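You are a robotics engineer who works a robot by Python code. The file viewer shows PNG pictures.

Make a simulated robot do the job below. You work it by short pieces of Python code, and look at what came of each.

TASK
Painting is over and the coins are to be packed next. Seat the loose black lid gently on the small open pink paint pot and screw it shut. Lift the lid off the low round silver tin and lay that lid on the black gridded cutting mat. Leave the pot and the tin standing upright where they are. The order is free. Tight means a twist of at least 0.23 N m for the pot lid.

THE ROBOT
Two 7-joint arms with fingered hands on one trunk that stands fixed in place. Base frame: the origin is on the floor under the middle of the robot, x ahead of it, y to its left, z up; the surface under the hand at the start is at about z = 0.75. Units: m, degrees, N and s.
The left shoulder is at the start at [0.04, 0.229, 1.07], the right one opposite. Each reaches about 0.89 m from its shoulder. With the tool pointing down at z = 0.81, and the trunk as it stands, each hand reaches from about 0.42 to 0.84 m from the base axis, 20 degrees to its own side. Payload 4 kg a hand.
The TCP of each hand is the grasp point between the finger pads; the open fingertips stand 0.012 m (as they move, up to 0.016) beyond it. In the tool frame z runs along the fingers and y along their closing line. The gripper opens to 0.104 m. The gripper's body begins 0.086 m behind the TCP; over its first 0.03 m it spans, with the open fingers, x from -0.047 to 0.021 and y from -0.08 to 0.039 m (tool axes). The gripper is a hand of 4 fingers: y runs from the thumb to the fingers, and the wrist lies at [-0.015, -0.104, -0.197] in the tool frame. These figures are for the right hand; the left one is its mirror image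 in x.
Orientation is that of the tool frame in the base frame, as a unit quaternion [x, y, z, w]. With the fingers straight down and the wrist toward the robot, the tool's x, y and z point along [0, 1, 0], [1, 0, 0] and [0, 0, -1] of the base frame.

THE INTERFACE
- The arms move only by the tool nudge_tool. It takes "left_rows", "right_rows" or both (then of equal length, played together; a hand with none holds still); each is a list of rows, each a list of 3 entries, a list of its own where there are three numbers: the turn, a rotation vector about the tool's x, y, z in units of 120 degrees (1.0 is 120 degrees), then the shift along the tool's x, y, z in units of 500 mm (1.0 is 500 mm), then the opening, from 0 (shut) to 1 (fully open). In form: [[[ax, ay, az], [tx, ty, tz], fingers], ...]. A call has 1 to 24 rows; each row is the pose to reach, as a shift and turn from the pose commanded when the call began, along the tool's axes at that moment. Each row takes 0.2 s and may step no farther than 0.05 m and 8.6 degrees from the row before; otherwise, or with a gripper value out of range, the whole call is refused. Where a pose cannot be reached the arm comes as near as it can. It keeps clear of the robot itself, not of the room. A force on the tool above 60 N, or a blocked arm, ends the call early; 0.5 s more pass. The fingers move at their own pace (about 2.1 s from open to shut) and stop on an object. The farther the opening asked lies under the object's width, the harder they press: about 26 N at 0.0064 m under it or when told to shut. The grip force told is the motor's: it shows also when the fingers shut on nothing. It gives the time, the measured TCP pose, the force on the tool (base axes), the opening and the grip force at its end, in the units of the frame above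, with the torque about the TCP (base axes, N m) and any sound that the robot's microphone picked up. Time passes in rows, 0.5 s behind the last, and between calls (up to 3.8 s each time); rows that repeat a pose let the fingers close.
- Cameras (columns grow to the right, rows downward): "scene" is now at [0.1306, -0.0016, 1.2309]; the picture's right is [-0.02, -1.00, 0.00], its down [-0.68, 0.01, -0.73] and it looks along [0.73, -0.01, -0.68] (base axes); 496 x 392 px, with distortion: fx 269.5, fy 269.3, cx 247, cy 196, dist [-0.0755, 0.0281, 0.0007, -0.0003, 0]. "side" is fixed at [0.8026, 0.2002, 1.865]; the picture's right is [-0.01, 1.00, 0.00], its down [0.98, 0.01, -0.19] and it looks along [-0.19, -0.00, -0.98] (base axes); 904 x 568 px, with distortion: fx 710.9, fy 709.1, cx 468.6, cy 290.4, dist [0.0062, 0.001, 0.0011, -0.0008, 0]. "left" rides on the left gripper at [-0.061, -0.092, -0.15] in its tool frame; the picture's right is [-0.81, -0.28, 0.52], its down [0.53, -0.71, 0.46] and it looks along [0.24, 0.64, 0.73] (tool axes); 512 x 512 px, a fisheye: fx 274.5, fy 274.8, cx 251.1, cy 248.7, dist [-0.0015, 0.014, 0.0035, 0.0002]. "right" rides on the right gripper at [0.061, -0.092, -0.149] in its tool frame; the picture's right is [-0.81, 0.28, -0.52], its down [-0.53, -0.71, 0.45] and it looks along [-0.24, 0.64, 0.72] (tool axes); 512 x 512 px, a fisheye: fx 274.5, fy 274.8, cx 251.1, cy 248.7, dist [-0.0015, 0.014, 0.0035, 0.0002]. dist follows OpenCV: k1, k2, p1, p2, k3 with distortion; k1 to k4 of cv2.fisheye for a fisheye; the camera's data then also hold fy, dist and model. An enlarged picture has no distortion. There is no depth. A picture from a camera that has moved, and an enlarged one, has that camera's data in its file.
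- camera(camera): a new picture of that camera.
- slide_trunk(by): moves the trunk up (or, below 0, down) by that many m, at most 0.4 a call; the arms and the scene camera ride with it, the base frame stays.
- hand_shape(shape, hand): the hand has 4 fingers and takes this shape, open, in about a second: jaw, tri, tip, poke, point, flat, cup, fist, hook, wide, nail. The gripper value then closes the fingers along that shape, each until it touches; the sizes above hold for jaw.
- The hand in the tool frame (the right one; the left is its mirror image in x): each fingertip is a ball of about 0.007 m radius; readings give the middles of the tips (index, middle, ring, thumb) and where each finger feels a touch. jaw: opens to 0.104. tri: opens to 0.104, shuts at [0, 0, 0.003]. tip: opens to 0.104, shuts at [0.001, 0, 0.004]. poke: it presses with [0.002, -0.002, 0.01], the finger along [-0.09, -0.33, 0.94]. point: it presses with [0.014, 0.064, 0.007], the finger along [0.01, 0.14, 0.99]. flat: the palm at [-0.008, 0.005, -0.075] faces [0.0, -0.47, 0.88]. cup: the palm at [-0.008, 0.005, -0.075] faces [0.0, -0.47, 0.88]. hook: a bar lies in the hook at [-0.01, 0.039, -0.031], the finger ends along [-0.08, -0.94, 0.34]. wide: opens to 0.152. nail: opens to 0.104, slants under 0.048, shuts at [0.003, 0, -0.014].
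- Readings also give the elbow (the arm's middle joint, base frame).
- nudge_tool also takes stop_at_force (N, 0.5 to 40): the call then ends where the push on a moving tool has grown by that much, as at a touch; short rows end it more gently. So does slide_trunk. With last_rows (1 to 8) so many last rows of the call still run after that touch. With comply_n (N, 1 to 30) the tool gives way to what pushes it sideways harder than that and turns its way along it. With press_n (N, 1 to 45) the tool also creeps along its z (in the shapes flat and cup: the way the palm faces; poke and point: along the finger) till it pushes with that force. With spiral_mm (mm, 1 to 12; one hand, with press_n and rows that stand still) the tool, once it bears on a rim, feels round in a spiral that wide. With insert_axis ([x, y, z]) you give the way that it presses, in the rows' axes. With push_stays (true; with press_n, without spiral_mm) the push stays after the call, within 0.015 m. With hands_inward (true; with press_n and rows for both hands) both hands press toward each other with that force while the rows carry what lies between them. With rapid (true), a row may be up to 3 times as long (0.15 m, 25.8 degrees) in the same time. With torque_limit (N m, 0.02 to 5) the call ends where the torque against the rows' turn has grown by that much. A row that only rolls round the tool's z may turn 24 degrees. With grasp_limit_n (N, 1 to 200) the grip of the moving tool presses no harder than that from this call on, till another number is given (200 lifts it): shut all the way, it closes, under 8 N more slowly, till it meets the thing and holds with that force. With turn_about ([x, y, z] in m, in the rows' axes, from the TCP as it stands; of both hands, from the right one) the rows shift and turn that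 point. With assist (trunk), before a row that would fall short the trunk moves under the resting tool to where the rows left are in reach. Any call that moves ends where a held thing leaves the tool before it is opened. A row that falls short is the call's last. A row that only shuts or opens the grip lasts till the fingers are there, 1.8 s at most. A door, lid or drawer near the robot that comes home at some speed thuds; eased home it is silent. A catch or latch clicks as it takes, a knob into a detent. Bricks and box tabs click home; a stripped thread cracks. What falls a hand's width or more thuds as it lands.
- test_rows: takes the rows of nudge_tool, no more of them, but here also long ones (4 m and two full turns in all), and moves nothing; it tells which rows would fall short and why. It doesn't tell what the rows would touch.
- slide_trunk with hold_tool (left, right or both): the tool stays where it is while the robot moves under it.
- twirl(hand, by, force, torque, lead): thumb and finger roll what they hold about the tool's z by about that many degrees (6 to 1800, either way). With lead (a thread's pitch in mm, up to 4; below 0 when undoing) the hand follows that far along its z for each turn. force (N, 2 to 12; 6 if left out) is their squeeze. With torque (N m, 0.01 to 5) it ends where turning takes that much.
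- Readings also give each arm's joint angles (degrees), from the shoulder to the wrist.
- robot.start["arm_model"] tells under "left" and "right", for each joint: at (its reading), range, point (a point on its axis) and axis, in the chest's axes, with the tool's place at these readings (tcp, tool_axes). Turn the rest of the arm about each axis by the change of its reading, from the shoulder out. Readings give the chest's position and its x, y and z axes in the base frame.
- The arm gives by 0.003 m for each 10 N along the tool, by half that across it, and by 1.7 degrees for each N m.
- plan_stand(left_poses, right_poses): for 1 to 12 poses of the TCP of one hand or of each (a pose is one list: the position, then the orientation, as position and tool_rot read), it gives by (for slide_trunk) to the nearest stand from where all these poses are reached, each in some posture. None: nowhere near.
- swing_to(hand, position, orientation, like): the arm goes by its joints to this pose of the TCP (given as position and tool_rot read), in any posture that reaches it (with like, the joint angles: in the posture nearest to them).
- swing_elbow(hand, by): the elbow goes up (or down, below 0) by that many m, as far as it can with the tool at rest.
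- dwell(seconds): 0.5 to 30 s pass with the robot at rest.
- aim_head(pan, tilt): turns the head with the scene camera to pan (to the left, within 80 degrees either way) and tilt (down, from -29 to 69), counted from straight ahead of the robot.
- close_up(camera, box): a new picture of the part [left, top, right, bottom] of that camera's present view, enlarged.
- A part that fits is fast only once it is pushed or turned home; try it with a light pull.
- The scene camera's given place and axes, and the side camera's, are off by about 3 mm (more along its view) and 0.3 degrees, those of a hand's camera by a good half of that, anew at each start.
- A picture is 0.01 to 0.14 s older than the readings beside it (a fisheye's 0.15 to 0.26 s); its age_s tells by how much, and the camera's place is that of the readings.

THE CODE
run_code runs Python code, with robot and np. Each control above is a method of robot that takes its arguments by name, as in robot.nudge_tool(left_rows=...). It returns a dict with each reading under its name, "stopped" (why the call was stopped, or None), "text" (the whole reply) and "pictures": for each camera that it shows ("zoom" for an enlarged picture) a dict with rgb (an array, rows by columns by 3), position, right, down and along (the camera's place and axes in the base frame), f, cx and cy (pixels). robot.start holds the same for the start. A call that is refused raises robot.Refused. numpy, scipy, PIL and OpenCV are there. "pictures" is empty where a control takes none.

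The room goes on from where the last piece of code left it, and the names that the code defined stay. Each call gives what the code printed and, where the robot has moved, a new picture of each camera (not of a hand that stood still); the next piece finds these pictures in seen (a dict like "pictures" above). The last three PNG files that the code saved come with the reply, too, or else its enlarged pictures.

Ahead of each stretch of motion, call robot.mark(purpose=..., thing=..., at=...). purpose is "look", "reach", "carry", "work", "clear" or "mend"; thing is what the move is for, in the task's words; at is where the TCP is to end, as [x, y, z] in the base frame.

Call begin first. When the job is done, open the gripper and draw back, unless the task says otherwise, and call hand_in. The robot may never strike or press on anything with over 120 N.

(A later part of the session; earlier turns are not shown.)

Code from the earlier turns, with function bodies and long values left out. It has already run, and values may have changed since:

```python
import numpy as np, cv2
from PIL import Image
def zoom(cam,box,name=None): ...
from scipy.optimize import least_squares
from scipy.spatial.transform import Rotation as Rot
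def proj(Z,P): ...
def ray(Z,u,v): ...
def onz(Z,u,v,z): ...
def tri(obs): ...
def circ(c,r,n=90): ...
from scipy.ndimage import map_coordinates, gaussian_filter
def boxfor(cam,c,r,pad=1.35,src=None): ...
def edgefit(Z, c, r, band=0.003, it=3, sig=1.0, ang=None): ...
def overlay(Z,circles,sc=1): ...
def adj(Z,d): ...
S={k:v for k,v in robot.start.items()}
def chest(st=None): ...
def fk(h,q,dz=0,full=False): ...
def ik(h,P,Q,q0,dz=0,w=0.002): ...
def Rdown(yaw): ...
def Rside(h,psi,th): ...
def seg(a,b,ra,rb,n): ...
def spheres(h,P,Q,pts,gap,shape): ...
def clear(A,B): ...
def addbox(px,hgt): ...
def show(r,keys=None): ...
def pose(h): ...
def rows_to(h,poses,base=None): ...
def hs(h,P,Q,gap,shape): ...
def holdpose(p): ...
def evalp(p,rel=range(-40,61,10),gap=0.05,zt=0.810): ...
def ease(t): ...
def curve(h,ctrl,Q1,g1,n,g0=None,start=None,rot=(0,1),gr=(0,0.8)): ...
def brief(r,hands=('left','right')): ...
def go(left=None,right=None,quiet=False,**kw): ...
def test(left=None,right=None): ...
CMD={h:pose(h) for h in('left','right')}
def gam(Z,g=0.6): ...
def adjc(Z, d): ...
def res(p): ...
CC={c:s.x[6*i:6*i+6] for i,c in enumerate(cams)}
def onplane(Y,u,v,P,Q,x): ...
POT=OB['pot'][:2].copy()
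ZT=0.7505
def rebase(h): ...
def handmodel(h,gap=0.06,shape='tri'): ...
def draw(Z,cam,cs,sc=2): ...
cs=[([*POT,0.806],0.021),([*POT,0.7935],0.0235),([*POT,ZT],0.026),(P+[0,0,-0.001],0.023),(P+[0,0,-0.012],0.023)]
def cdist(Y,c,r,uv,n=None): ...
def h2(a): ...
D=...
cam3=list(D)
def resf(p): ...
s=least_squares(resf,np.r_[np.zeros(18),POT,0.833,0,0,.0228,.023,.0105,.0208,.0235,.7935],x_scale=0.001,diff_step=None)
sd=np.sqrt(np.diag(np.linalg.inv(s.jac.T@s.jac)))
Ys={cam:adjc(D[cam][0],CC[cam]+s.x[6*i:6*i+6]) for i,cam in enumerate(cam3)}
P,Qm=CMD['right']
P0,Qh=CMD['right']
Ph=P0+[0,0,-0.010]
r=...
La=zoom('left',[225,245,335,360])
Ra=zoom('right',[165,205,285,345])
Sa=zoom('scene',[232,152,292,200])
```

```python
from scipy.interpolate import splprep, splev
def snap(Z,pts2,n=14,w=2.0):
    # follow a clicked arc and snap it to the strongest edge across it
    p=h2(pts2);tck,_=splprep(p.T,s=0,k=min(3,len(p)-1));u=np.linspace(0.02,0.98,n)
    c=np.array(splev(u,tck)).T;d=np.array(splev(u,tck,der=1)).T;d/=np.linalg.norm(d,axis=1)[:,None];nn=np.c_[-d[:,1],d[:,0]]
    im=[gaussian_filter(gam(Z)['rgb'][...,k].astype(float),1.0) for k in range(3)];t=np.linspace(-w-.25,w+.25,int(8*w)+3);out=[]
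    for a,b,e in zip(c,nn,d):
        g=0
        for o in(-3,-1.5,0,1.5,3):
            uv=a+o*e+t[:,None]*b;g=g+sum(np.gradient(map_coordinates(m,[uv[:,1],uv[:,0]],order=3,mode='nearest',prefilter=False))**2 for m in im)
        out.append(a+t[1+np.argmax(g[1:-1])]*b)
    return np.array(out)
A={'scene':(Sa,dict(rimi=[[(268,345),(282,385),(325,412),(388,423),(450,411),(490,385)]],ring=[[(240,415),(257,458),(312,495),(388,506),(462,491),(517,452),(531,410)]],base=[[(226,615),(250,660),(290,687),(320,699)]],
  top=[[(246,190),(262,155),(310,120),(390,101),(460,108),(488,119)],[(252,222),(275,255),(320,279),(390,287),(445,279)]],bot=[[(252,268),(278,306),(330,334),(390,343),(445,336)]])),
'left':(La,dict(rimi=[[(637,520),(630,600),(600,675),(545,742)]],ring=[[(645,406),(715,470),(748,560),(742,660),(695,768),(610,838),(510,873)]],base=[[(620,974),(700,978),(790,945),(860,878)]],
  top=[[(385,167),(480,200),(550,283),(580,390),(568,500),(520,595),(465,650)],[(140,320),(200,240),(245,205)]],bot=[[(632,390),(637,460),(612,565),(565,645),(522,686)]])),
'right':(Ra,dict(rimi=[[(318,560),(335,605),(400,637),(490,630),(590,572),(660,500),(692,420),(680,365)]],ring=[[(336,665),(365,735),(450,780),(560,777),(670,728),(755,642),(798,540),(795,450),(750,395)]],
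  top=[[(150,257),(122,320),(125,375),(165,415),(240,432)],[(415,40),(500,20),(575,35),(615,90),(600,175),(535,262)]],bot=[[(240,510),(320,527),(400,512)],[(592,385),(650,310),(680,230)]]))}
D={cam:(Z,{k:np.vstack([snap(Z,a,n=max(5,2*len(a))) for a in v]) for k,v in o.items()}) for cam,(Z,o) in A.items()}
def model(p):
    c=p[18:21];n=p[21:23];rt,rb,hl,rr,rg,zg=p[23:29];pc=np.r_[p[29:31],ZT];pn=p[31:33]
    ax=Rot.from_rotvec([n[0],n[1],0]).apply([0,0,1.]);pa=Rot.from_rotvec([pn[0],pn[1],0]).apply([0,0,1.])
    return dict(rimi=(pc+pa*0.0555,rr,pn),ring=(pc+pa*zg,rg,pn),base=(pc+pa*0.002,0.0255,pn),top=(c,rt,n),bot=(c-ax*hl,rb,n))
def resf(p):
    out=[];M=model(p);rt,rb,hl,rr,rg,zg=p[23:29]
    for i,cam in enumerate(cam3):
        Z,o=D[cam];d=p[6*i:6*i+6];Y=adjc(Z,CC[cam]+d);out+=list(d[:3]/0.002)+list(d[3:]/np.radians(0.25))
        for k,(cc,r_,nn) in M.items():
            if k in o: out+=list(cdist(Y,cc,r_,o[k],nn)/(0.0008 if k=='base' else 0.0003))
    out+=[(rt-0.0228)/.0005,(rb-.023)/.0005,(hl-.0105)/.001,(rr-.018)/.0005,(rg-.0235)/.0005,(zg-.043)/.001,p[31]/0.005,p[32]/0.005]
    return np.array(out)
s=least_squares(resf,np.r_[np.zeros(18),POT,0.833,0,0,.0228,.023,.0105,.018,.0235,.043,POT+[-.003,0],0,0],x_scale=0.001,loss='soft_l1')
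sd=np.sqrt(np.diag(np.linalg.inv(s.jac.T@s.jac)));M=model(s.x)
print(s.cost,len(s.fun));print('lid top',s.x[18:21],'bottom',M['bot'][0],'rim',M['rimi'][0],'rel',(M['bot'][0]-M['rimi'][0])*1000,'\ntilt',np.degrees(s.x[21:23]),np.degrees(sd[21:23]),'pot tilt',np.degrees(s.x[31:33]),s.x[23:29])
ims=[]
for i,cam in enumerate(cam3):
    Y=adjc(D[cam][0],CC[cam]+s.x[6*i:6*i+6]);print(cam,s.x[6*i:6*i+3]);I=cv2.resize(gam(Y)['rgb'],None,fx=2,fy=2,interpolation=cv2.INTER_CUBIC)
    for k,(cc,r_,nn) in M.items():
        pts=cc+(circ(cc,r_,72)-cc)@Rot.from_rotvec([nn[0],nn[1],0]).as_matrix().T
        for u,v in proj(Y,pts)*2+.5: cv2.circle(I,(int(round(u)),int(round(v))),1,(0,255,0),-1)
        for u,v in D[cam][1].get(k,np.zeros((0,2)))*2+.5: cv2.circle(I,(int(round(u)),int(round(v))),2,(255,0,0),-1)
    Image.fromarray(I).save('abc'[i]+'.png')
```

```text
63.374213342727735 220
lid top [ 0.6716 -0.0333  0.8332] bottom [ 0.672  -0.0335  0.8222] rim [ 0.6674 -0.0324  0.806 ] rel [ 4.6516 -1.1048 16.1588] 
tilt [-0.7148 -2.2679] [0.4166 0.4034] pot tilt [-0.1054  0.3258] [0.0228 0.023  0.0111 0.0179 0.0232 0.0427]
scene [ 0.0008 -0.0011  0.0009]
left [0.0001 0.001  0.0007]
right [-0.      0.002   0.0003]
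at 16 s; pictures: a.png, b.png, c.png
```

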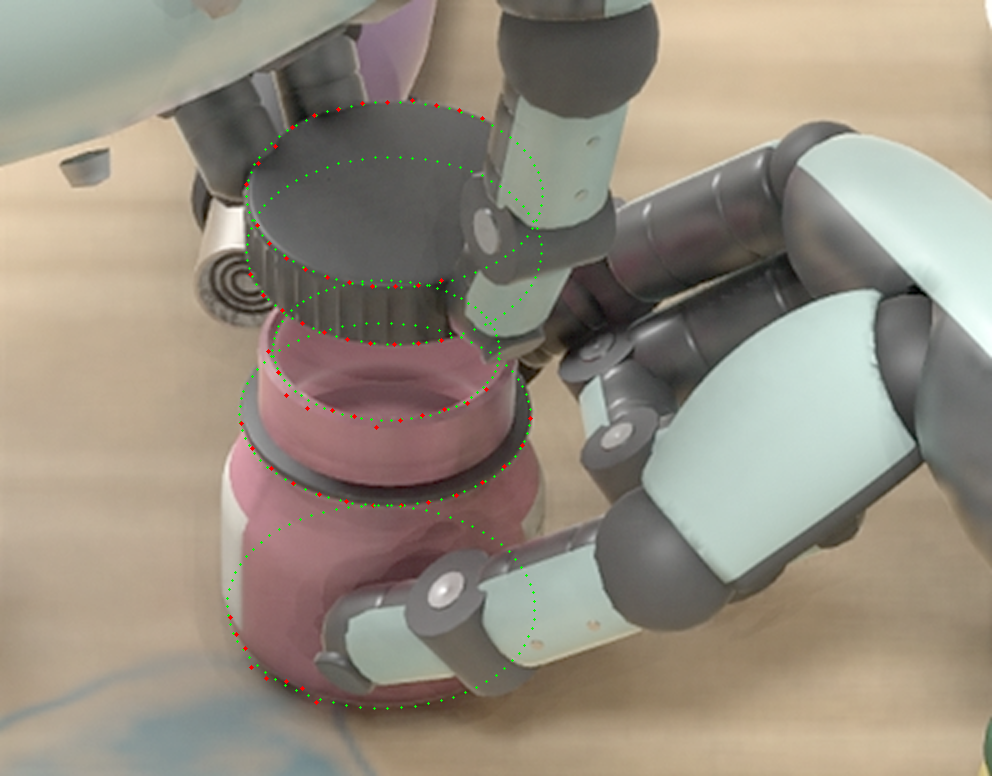

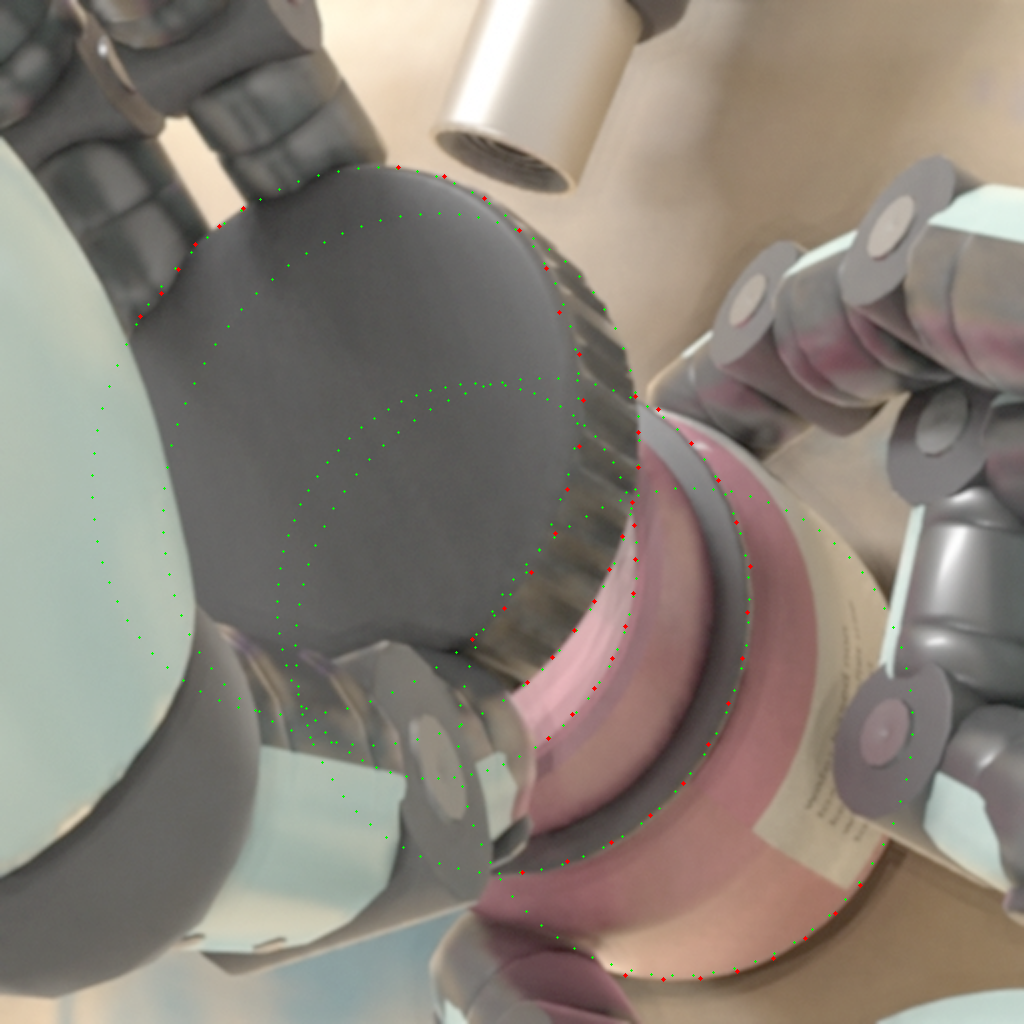

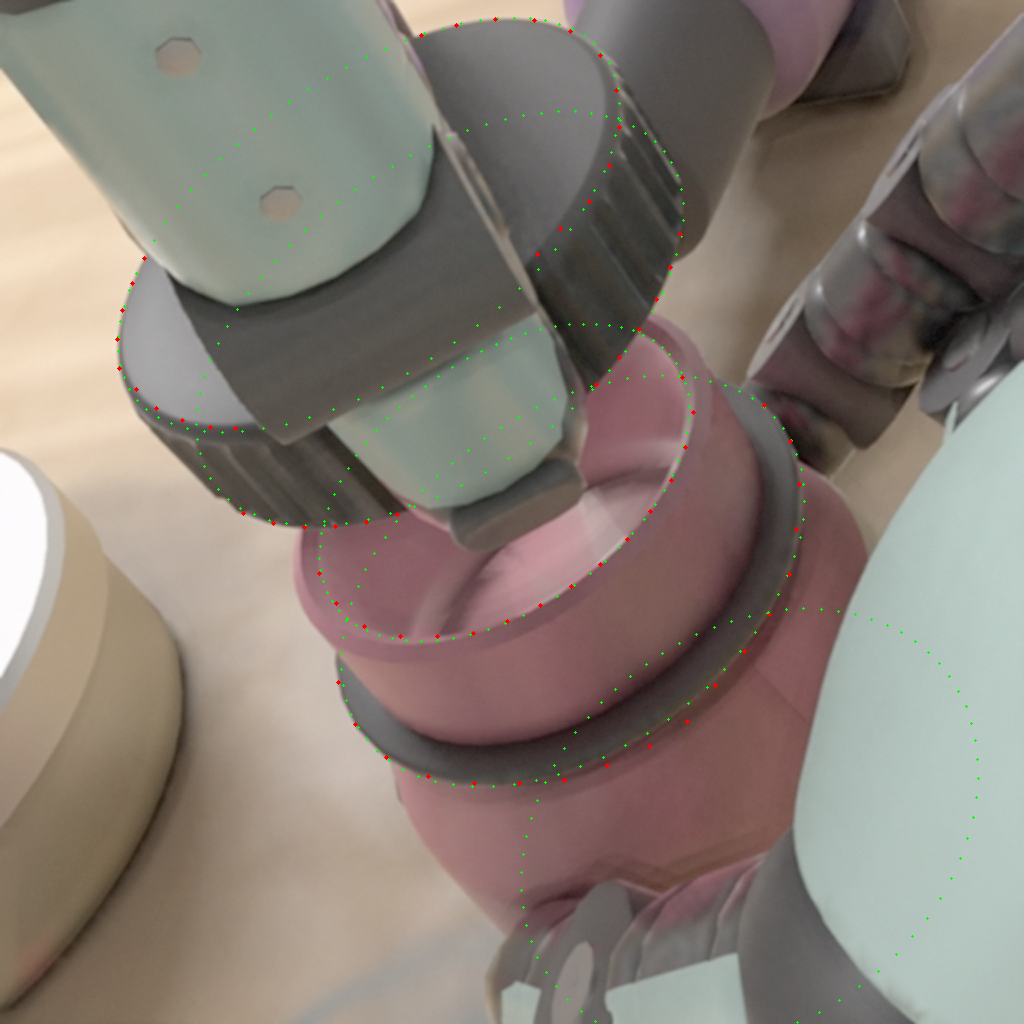

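```python
P0,Q0=CMD['left']
Qs=Rot.from_rotvec(np.radians([0.5,1.4,0])).as_matrix()@Q0
dP=np.array([-0.00465,0.0011,-0.014])-(Qs-Q0)@np.array([0,0,0.011])
robot.mark(purpose='carry',thing='loose black lid',at=list(map(float,P0+dP+[0,0,-0.008])))
r=go(curve('left',[P0+dP*[1,1,0.3],P0+dP],Qs,0.3,6))
La=zoom('left',[225,245,335,360]);Ra=zoom('right',[165,205,285,345]);Sa=zoom('scene',[232,152,292,200])
for Z,n in((La,'a'),(Ra,'b'),(Sa,'c')): Image.fromarray(cv2.resize(gam(Z)['rgb'],None,fx=2,fy=2,interpolation=cv2.INTER_CUBIC)).save(n+'.png')
```

```text
t 17.9 stopped None
left [ 0.6648 -0.0296  0.8206] err [0.4 1.  2.6] rot err [-0.28 -0.22 -0.02] F [0.3, -0.7, -0.1] M [-0.03, -0.01, 0.0] gap 0.0381 18.1 
  q [81.6, -2.5, -83.3, 58.9, 42.4, -95.0, 93.4] tips [[-0.009, 0.0262, 0.0041], [0.0094, 0.0259, 0.0039], [0.0243, -0.0036, -0.0651], [-0.0008, -0.0269, 0.0033]]
{'left_touch': [[-0.0077, 0.0229, 0.0027], [0.0077, 0.022, 0.003], None, [-0.0013, -0.0215, 0.0034]], 'right_touch': [[-0.0002, 0.0245, 0.0046], None, None, [-0.0001, -0.0268, 0.0024]], "left joints allow a turn about the tool's z of": [120.0, -20.0]}
at 18 s; pictures: scene, left, side, a.png, b.png, c.png
```

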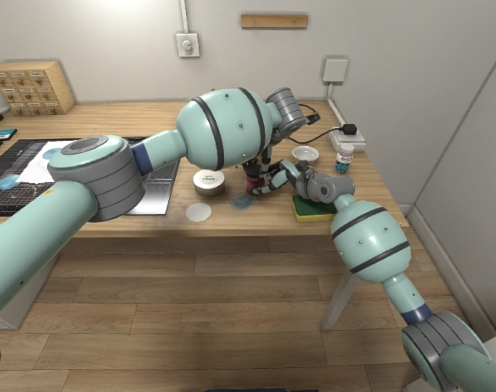

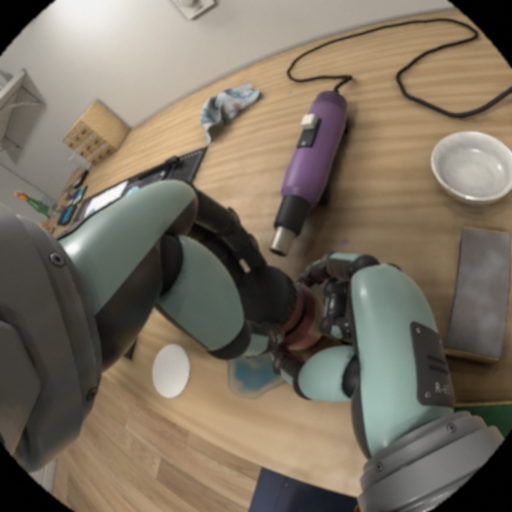

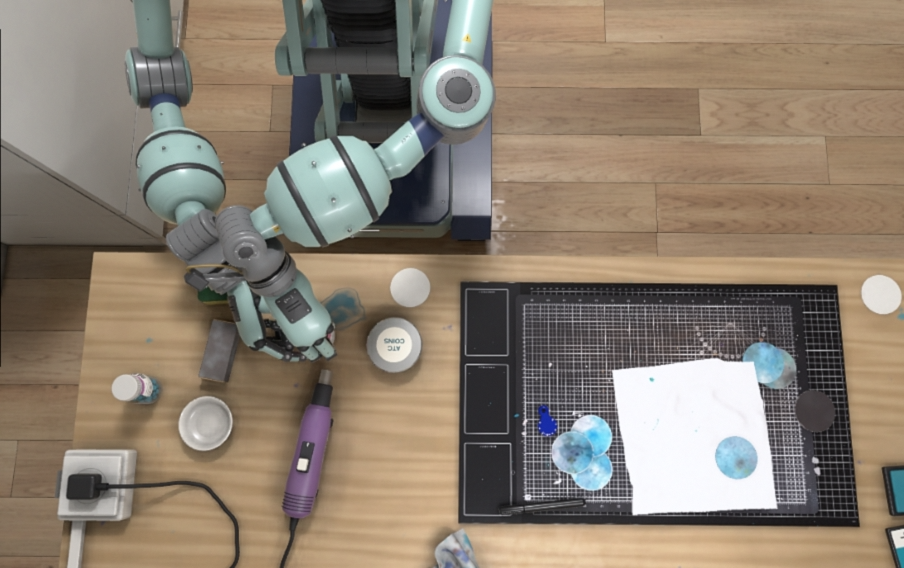

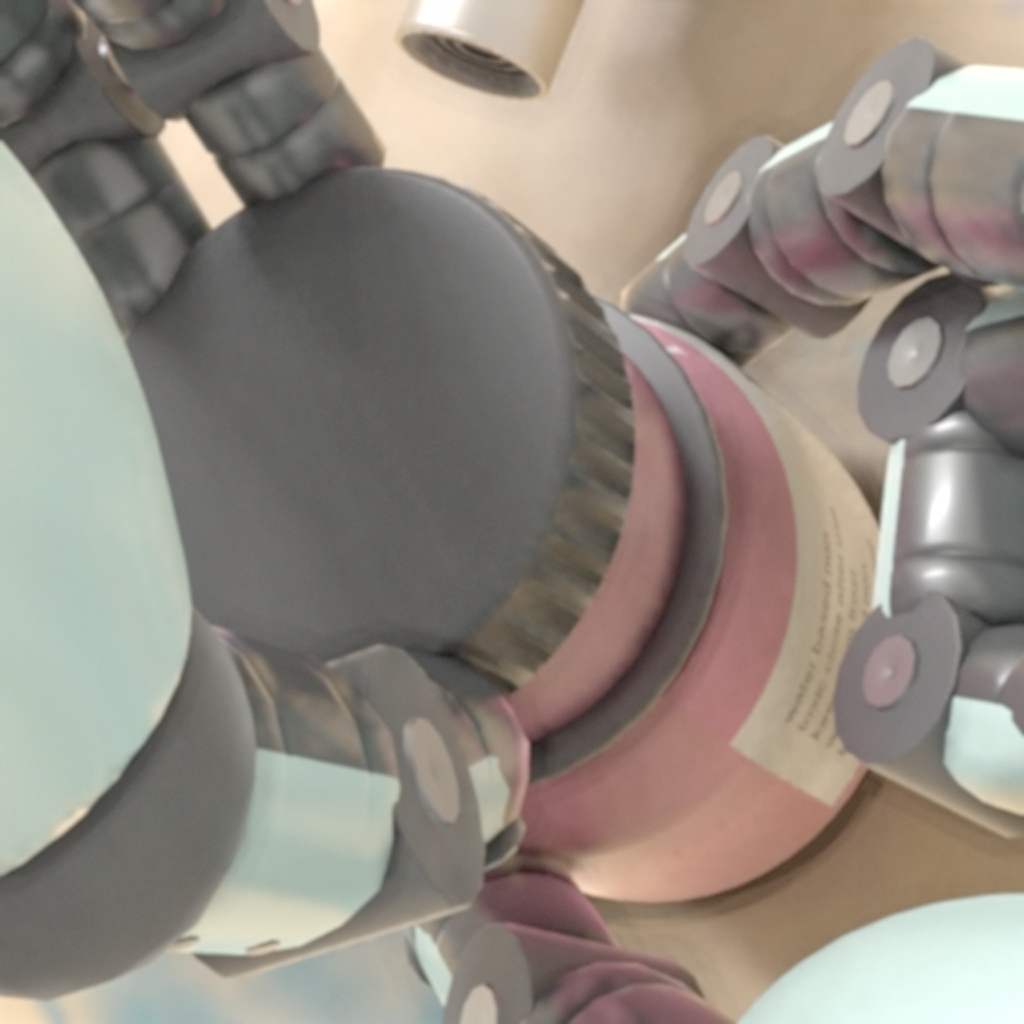

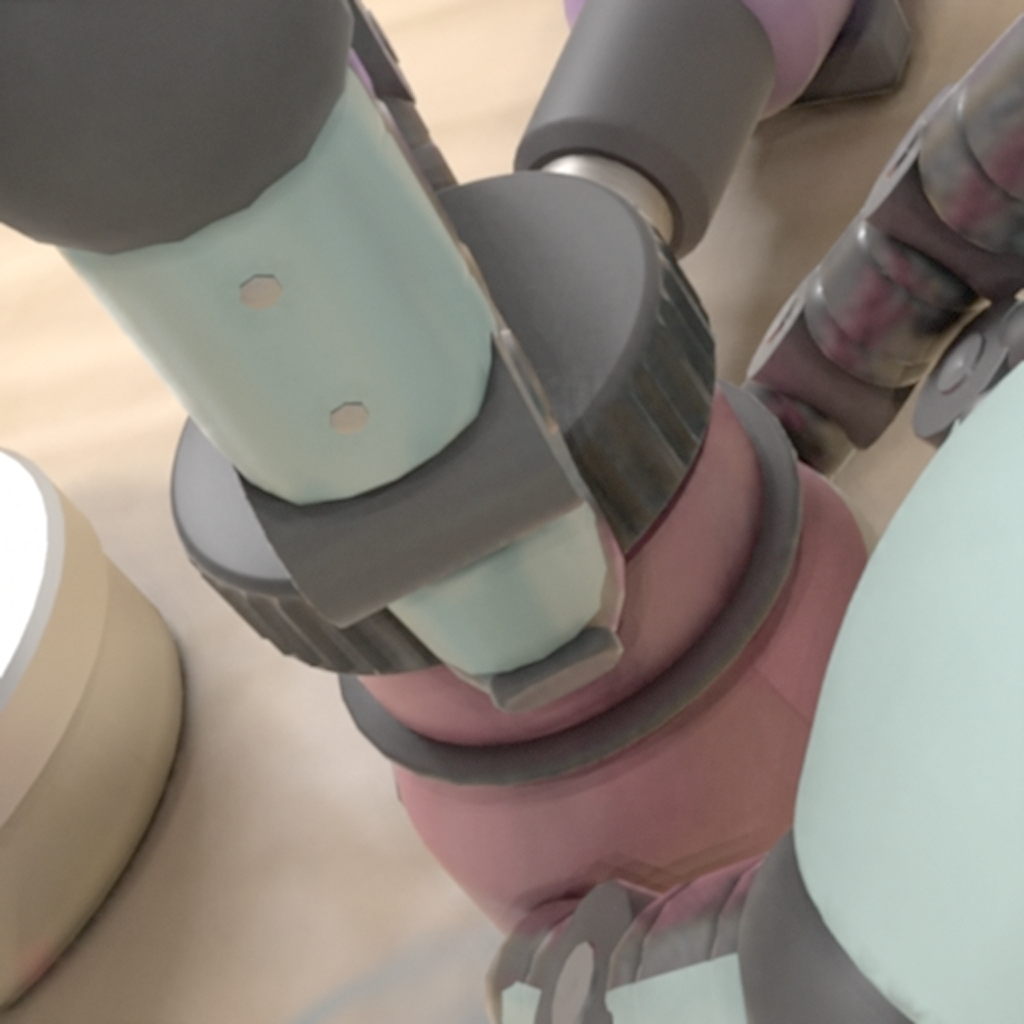

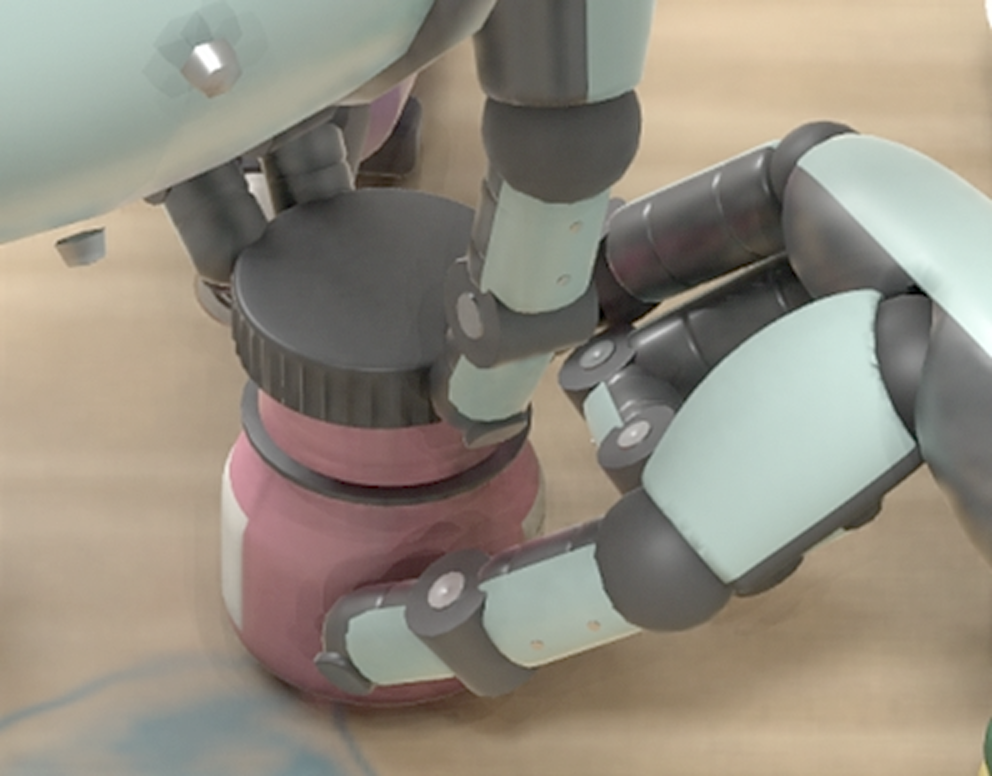

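```python
Dold=D;xold=s.x.copy()
A={'scene':(Sa,dict(top=[[(233,280),(250,243),(300,206),(380,189),(445,198),(473,208)],[(238,308),(262,342),(310,365),(375,371),(430,364)]],bot=[[(238,358),(265,394),(315,419),(375,427),(435,421)]])),
'left':(La,dict(ring=[[(615,308),(680,370),(718,460),(718,560),(685,660),(620,738),(540,780)]],base=[[(600,897),(680,900),(770,870),(850,790)]],
  top=[[(385,168),(480,202),(548,285),(578,390),(566,500),(520,595),(465,650)],[(140,322),(200,242),(245,206)]],bot=[[(630,390),(635,460),(611,565),(565,648),(520,690)]])),
'right':(Ra,dict(top=[[(188,418),(171,480),(182,535),(225,575),(285,583)],[(445,191),(530,171),(605,186),(650,235),(640,325),(572,420)]],bot=[[(300,662),(370,675),(435,666)],[(630,552),(685,480),(714,395)]]))}
D={cam:(Z,{k:np.vstack([snap(Z,a,n=max(5,2*len(a))) for a in v]) for k,v in o.items()}) for cam,(Z,o) in A.items()}
for cam in('scene','right'):
    for k in('rimi','ring','base'):
        if k in Dold[cam][1]: D[cam][1][k]=Dold[cam][1][k]
def solve(x0):
    global s,M
    s=least_squares(resf,x0,x_scale=0.001,loss='soft_l1');sd=np.sqrt(np.diag(np.linalg.inv(s.jac.T@s.jac)));M=model(s.x)
    print(s.cost,len(s.fun));print('lid top',s.x[18:21],'bottom',M['bot'][0],'rim',M['rimi'][0],'rel',(M['bot'][0]-M['rimi'][0])*1000,'\ntilt',np.degrees(s.x[21:23]),np.degrees(sd[21:23]),'pot tilt',np.degrees(s.x[31:33]),s.x[23:29])
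x0=xold.copy();x0[18:21]+=dP;solve(x0)
```

```text
75.92092123129528 212
lid top [ 0.6669 -0.0319  0.8199] bottom [ 0.6671 -0.0322  0.8082] rim [ 0.6668 -0.0332  0.806 ] rel [0.3112 1.0517 2.1979] 
tilt [-1.175  -0.8516] [0.4759 0.4118] pot tilt [0.0015 0.2017] [0.0227 0.0225 0.0117 0.0179 0.0231 0.0427]
at 18 s; pictures: none, as the robot has not moved
```

```python
P0,Q0=CMD['left']
Qs=Rot.from_rotvec(np.radians([0.8,0.2,0])).as_matrix()@Q0
d=np.array([-0.0003,-0.0010,0])-(Qs-Q0)@np.array([0,0,0.011])
Pax=P0+d;print(Pax)
rows=[(Pax+[0,0,-z/1000],Qs,0.3) for z in np.arange(0.3,13,0.8)]
r=go(rows,stop_at_force=2.5);print(r['text'])
def pics():
    global La,Ra,Sa
    La=zoom('left',[225,245,335,360]);Ra=zoom('right',[165,205,285,345]);Sa=zoom('scene',[232,152,292,200])
    for Z,n in((La,'a'),(Ra,'b'),(Sa,'c')): Image.fromarray(cv2.resize(gam(Z)['rgb'],None,fx=2,fy=2,interpolation=cv2.INTER_CUBIC)).save(n+'.png')
pics()
```

```text
[ 0.6641 -0.0318  0.818 ]
t 21.1 stopped stopped in row 14 (left hand): the force on the tool changed by as much as was asked; the commanded pose now lies on the row's line, as far along as the tool got
left [ 0.6636 -0.0301  0.8116] err [0. 0. 0.] rot err [0. 0. 0.] F [-0.3, 0.3, 1.1] M [-0.03, 0.04, 0.04] gap 0.0381 17.9 
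  q [81.1, -3.8, -83.8, 56.9, 42.0, -94.8, 92.6] tips [[-0.009, 0.0262, 0.0041], [0.0094, 0.0259, 0.0039], [0.0243, -0.0036, -0.0651], [0.0003, -0.0267, 0.0033]]
{'left_touch': [[-0.0082, 0.0226, 0.003], [0.0077, 0.0222, 0.0025], None, [-0.0015, -0.0223, 0.0035]], 'right_touch': [[0.001, 0.024, 0.0042], None, None, [-0.0016, -0.0268, 0.0016]], "left joints allow a turn about the tool's z of": [120.0, -20.0], 'stopped in row 14 (left hand)': "the force on the tool changed by as much as was asked; the commanded pose now lies on the row's line, as far along as the tool got"}
clock: 21.1
left_position: [0.6636, -0.0301, 0.8116]
left_tool_rot: [0.463, 0.886, 0.002, -0.017]
left_ft_force: [-0.3, 0.3, 1.1]
left_moment: [-0.03, 0.04, 0.04]
left_finger_gap: 0.0381
left_finger_force: 17.9
left_shape: tri
left_fingertips: [[-0.009, 0.0262, 0.0041], [0.0094, 0.0259, 0.0039], [0.0243, -0.0036, -0.0651], [0.0003, -0.0267, 0.0033]]
left_touch: [[-0.0082, 0.0226, 0.003], [0.0077, 0.0222, 0.0025], -, [-0.0015, -0.0223, 0.0035]]
left_joint angles: [81.1, -3.8, -83.8, 56.9, 42.0, -94.8, 92.6]
left_elbow: [0.3776, 0.1739, 1.0216]
right_position: [0.6665, -0.0376, 0.7733]
right_tool_rot: [0.673, 0.564, 0.365, -0.308]
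right_ft_force: [1.5, 0.1, 0.0]
right_moment: [-0.01, 0.01, -0.04]
right_finger_gap: 0.0407
right_finger_force: 20.5
right_shape: tip
right_fingertips: [[-0.0008, 0.027, 0.0044], [-0.0095, -0.0019, -0.0579], [-0.0248, -0.0031, -0.0665], [-0.001, -0.032, 0.0026]]
right_touch: [[0.001, 0.024, 0.0042], -, -, [-0.0016, -0.0268, 0.0016]]
right_joint angles: [30.8, 14.3, -24.0, 87.2, 42.7, -47.2, 50.2]
right_elbow: [0.2363, -0.3024, 0.7965]
left joints allow a turn about the tool's z of: [120.0, -20.0]
trunk travel left (down, up): [-0.275, 0.232]
chest position: [0.0142, 0.0002, 1.0696]
chest axes: [[0.9999, 0.0, -0.0136], [0.0, 1.0, 0.0], [0.0136, 0.0, 0.9999]]
head pan, tilt: [-1.1, 41.9]
stopped in row 14 (left hand): the force on the tool changed by as much as was asked; the commanded pose now lies on the row's line, as far along as the tool got
at 21 s; pictures: scene, left, side, a.png, b.png, c.png
```

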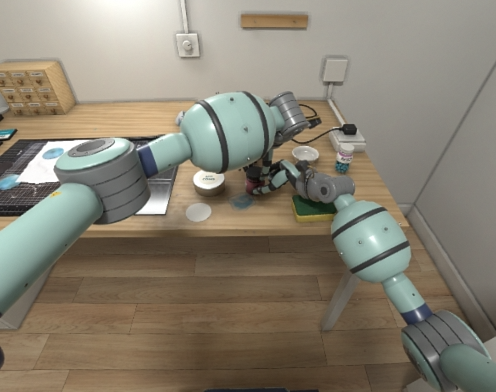

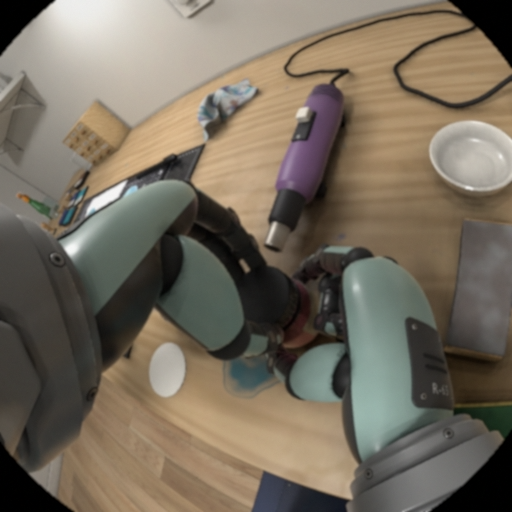

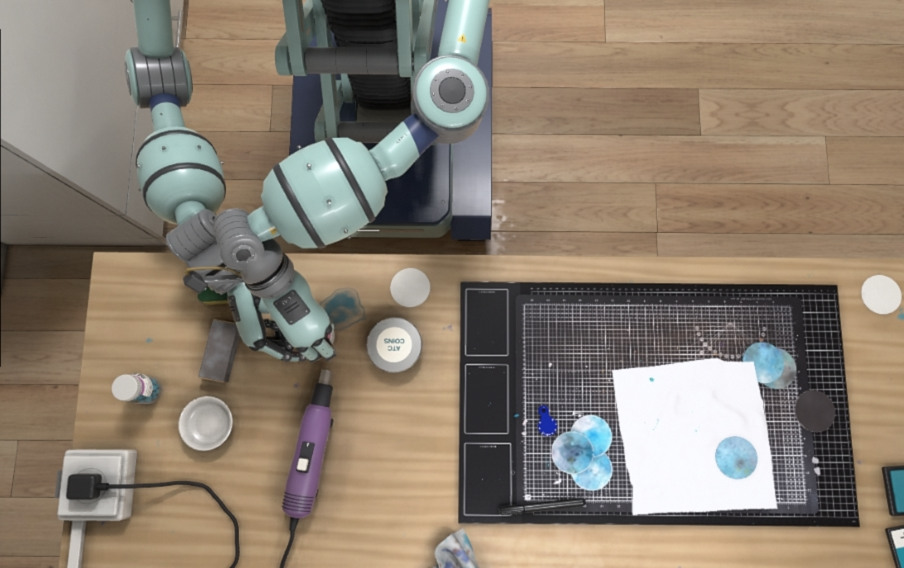

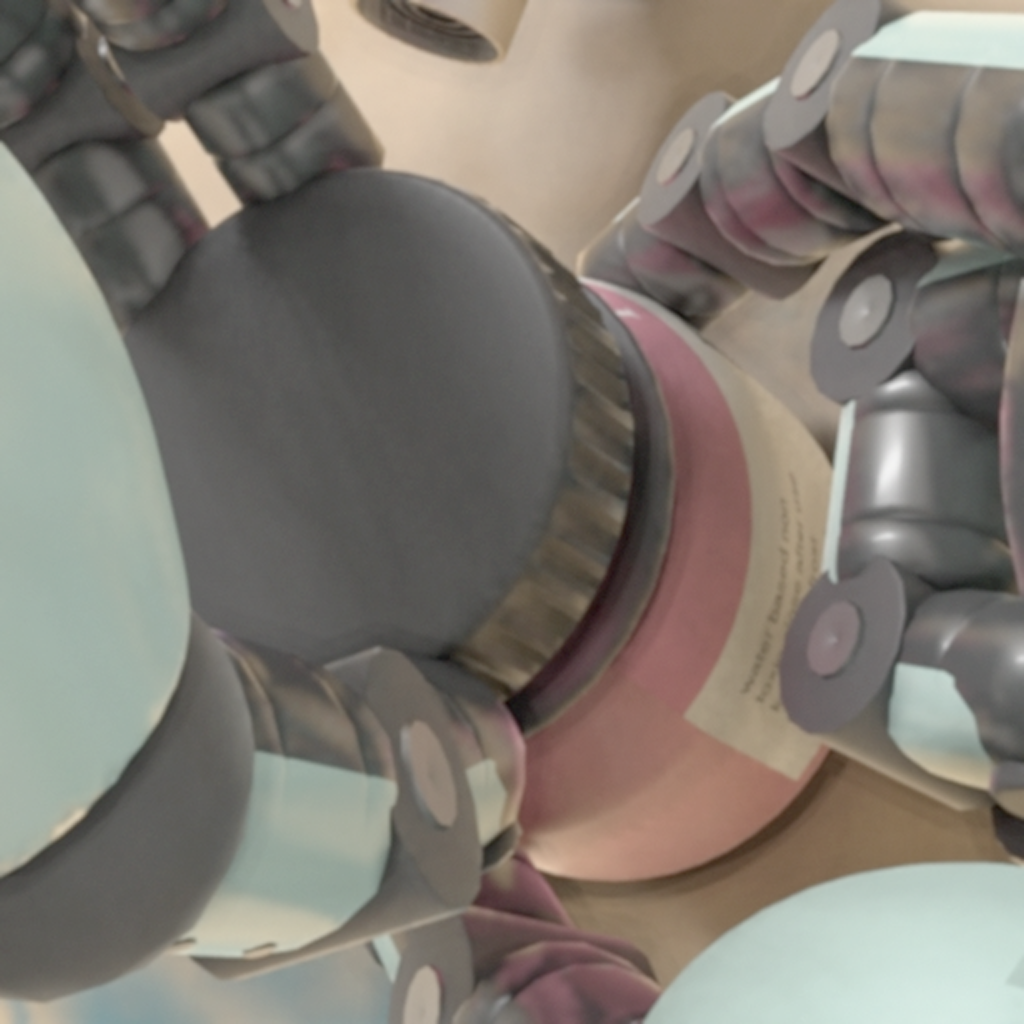

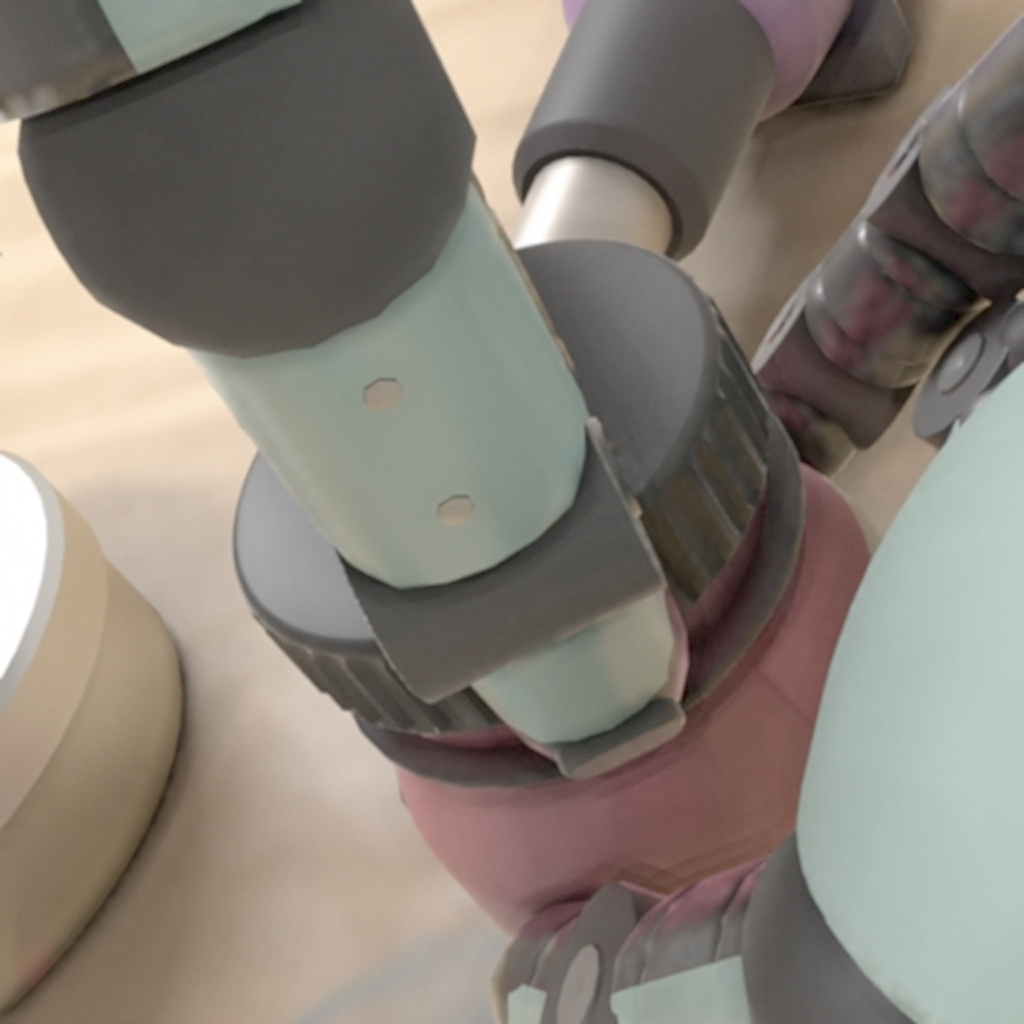

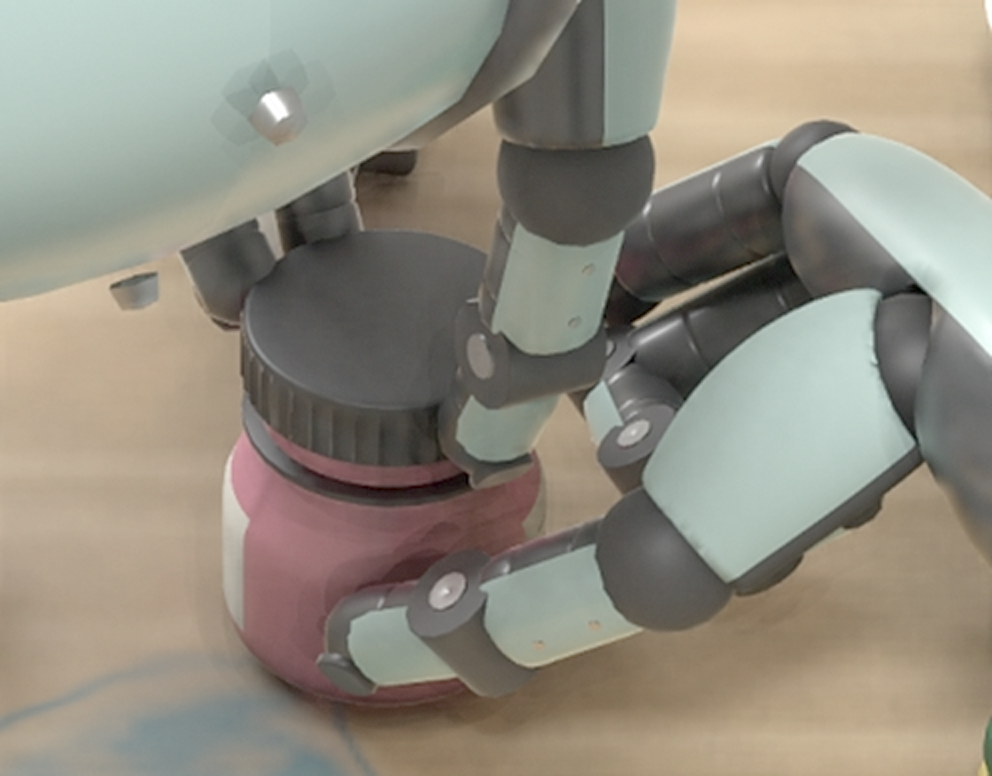

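```python
CMD['left']=(Pax+[0,0,-0.009],Qs)
A={'scene':(Sa,dict(top=[[(242,320),(260,283),(310,246),(390,231),(450,239),(485,252)],[(246,345),(270,380),(318,403),(385,410),(438,403)]],bot=[[(246,395),(273,433),(323,458),(385,466),(443,459)]])),
'left':(La,dict(ring=[[(610,305),(650,370),(673,450),(668,545),(635,630),(585,695),(530,738)]],base=[[(560,872),(630,880),(720,858),(800,790)]],
  top=[[(385,169),(478,204),(545,288),(574,392),(563,502),(517,597),(462,652)],[(138,322),(200,242),(245,207)]],bot=[[(628,385),(633,460),(609,567),(562,651),(515,696)]])),
'right':(Ra,dict(top=[[(255,455),(234,525),(245,590),(290,635),(370,643)],[(522,248),(600,240),(670,259),(712,315),(700,410),(640,492)]],bot=[[(365,718),(430,734),(500,727)],[(692,603),(745,535),(769,450)]]))}
D={cam:(Z,{k:np.vstack([snap(Z,a,n=max(5,2*len(a))) for a in v]) for k,v in o.items()}) for cam,(Z,o) in A.items()}
for cam in('scene','right'):
    for k in('rimi','ring','base'):
        if k in Dold[cam][1]: D[cam][1][k]=Dold[cam][1][k]
x0=s.x.copy();x0[18:21]+=[0,-.001,-.009];solve(x0)
def Rz(a): return Rot.from_rotvec([0,0,np.radians(a)]).as_matrix()
B=hs('right',np.array([0.6675,-0.0385,0.7733]),Qh,0.043,'tip');Pc=np.array([0.665,-0.032,0.8115])
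for g in(0.04,0.05,0.056): print(g,[int(1000*clear(hs('left',Pc,Rz(-a)@Qs,g,'tri'),B)[0]) for a in range(-10,121,10)])
P0=CMD['left'][0]
ang=np.cumsum([3,6]+[8.4]*10+[7,4]);print(ang)
rows=[(P0,Rz(-a)@Qs,0.3) for a in ang];test(rows)
```

```text
76.4152851251419 212
lid top [ 0.6666 -0.0329  0.812 ] bottom [ 0.6665 -0.0331  0.8007] rim [ 0.6668 -0.0328  0.806 ] rel [-0.2935 -0.2892 -5.2883] 
tilt [-0.7076  0.405 ] [0.4277 0.4129] pot tilt [0.0563 0.0633] [0.023  0.0228 0.0113 0.018  0.0232 0.0425]
0.04 [7, 9, 10, 11, 13, 13, 12, 11, 8, 6, 6, 8, 6, 7]
0.05 [5, 6, 6, 8, 11, 10, 9, 8, 6, 4, 4, 5, 4, 4]
0.056 [4, 4, 4, 6, 10, 9, 7, 6, 5, 3, 2, 4, 3, 3]
[  3.    9.   17.4  25.8  34.2  42.6  51.   59.4  67.8  76.2  84.6  93.
 100.  104. ]
every row is in reach
at 21 s; pictures: scene, side
```

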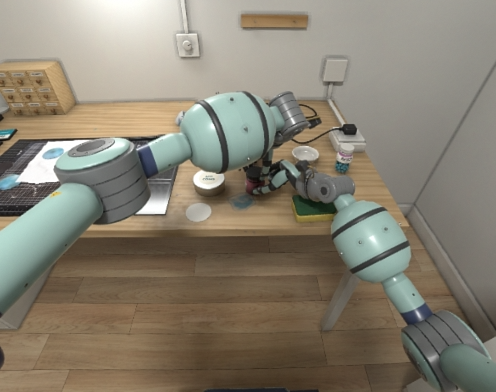

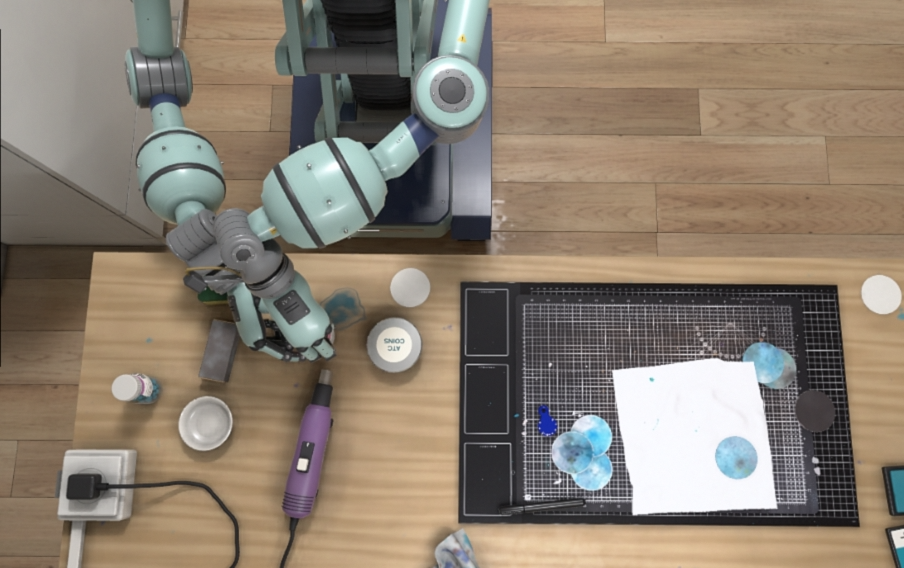

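```python
robot.mark(purpose='work',thing='black lid on the pink paint pot',at=list(map(float,P0)))
r=go(rows,press_n=3,torque_limit=0.15);print(r['text']);pics()
```

```text
t 24.4 stopped None
left [ 0.6642 -0.0316  0.8106] err [0.1 0.2 1.6] rot err [-0.68 -0.7  -0.16] F [2.6, 0.0, 2.9] M [-0.01, -0.03, 0.05] gap 0.0372 18.0 
  q [76.1, 11.6, -72.2, 59.2, 84.8, -60.5, -28.7] tips [[-0.009, 0.0262, 0.0041], [0.0094, 0.0259, 0.0039], [0.0243, -0.0036, -0.0651], [0.0003, -0.0267, 0.0033]]
{'left_touch': [[-0.0074, 0.0224, 0.0027], [0.0072, 0.0223, 0.0027], None, [0.0002, -0.0226, 0.0023]], 'right_touch': [[0.0002, 0.0229, 0.0047], None, None, [-0.0015, -0.0274, 0.0026]], "left joints allow a turn about the tool's z of": [20.0, -130.0]}
clock: 24.4
left_position: [0.6642, -0.0316, 0.8106]
left_tool_rot: [0.983, 0.181, 0.021, -0.001]
left_ft_force: [2.6, 0.0, 2.9]
left_moment: [-0.01, -0.03, 0.05]
left_finger_gap: 0.0372
left_finger_force: 18.0
left_shape: tri
left_fingertips: [[-0.009, 0.0262, 0.0041], [0.0094, 0.0259, 0.0039], [0.0243, -0.0036, -0.0651], [0.0003, -0.0267, 0.0033]]
left_touch: [[-0.0074, 0.0224, 0.0027], [0.0072, 0.0223, 0.0027], -, [0.0002, -0.0226, 0.0023]]
left_joint angles: [76.1, 11.6, -72.2, 59.2, 84.8, -60.5, -28.7]
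left_elbow: [0.3767, 0.2721, 0.9964]
right_position: [0.6648, -0.0373, 0.774]
right_tool_rot: [0.673, 0.564, 0.365, -0.308]
right_ft_force: [-3.9, 0.2, 0.7]
right_moment: [-0.01, -0.01, -0.04]
right_finger_gap: 0.0404
right_finger_force: 19.6
right_shape: tip
right_fingertips: [[-0.0004, 0.027, 0.0034], [-0.0095, -0.0019, -0.0579], [-0.0248, -0.0031, -0.0665], [-0.001, -0.032, 0.0026]]
right_touch: [[0.0002, 0.0229, 0.0047], -, -, [-0.0015, -0.0274, 0.0026]]
right_joint angles: [30.7, 14.4, -24.0, 87.4, 42.7, -47.2, 50.2]
right_elbow: [0.2397, -0.3051, 0.7935]
left joints allow a turn about the tool's z of: [20.0, -130.0]
trunk travel left (down, up): [-0.275, 0.232]
chest position: [0.014, 0.0004, 1.0697]
chest axes: [[0.9999, 0.0, -0.0133], [0.0, 1.0, -0.0002], [0.0133, 0.0002, 0.9999]]
head pan, tilt: [-1.1, 41.9]
at 24 s; pictures: scene, left, side, a.png, b.png, c.png
```

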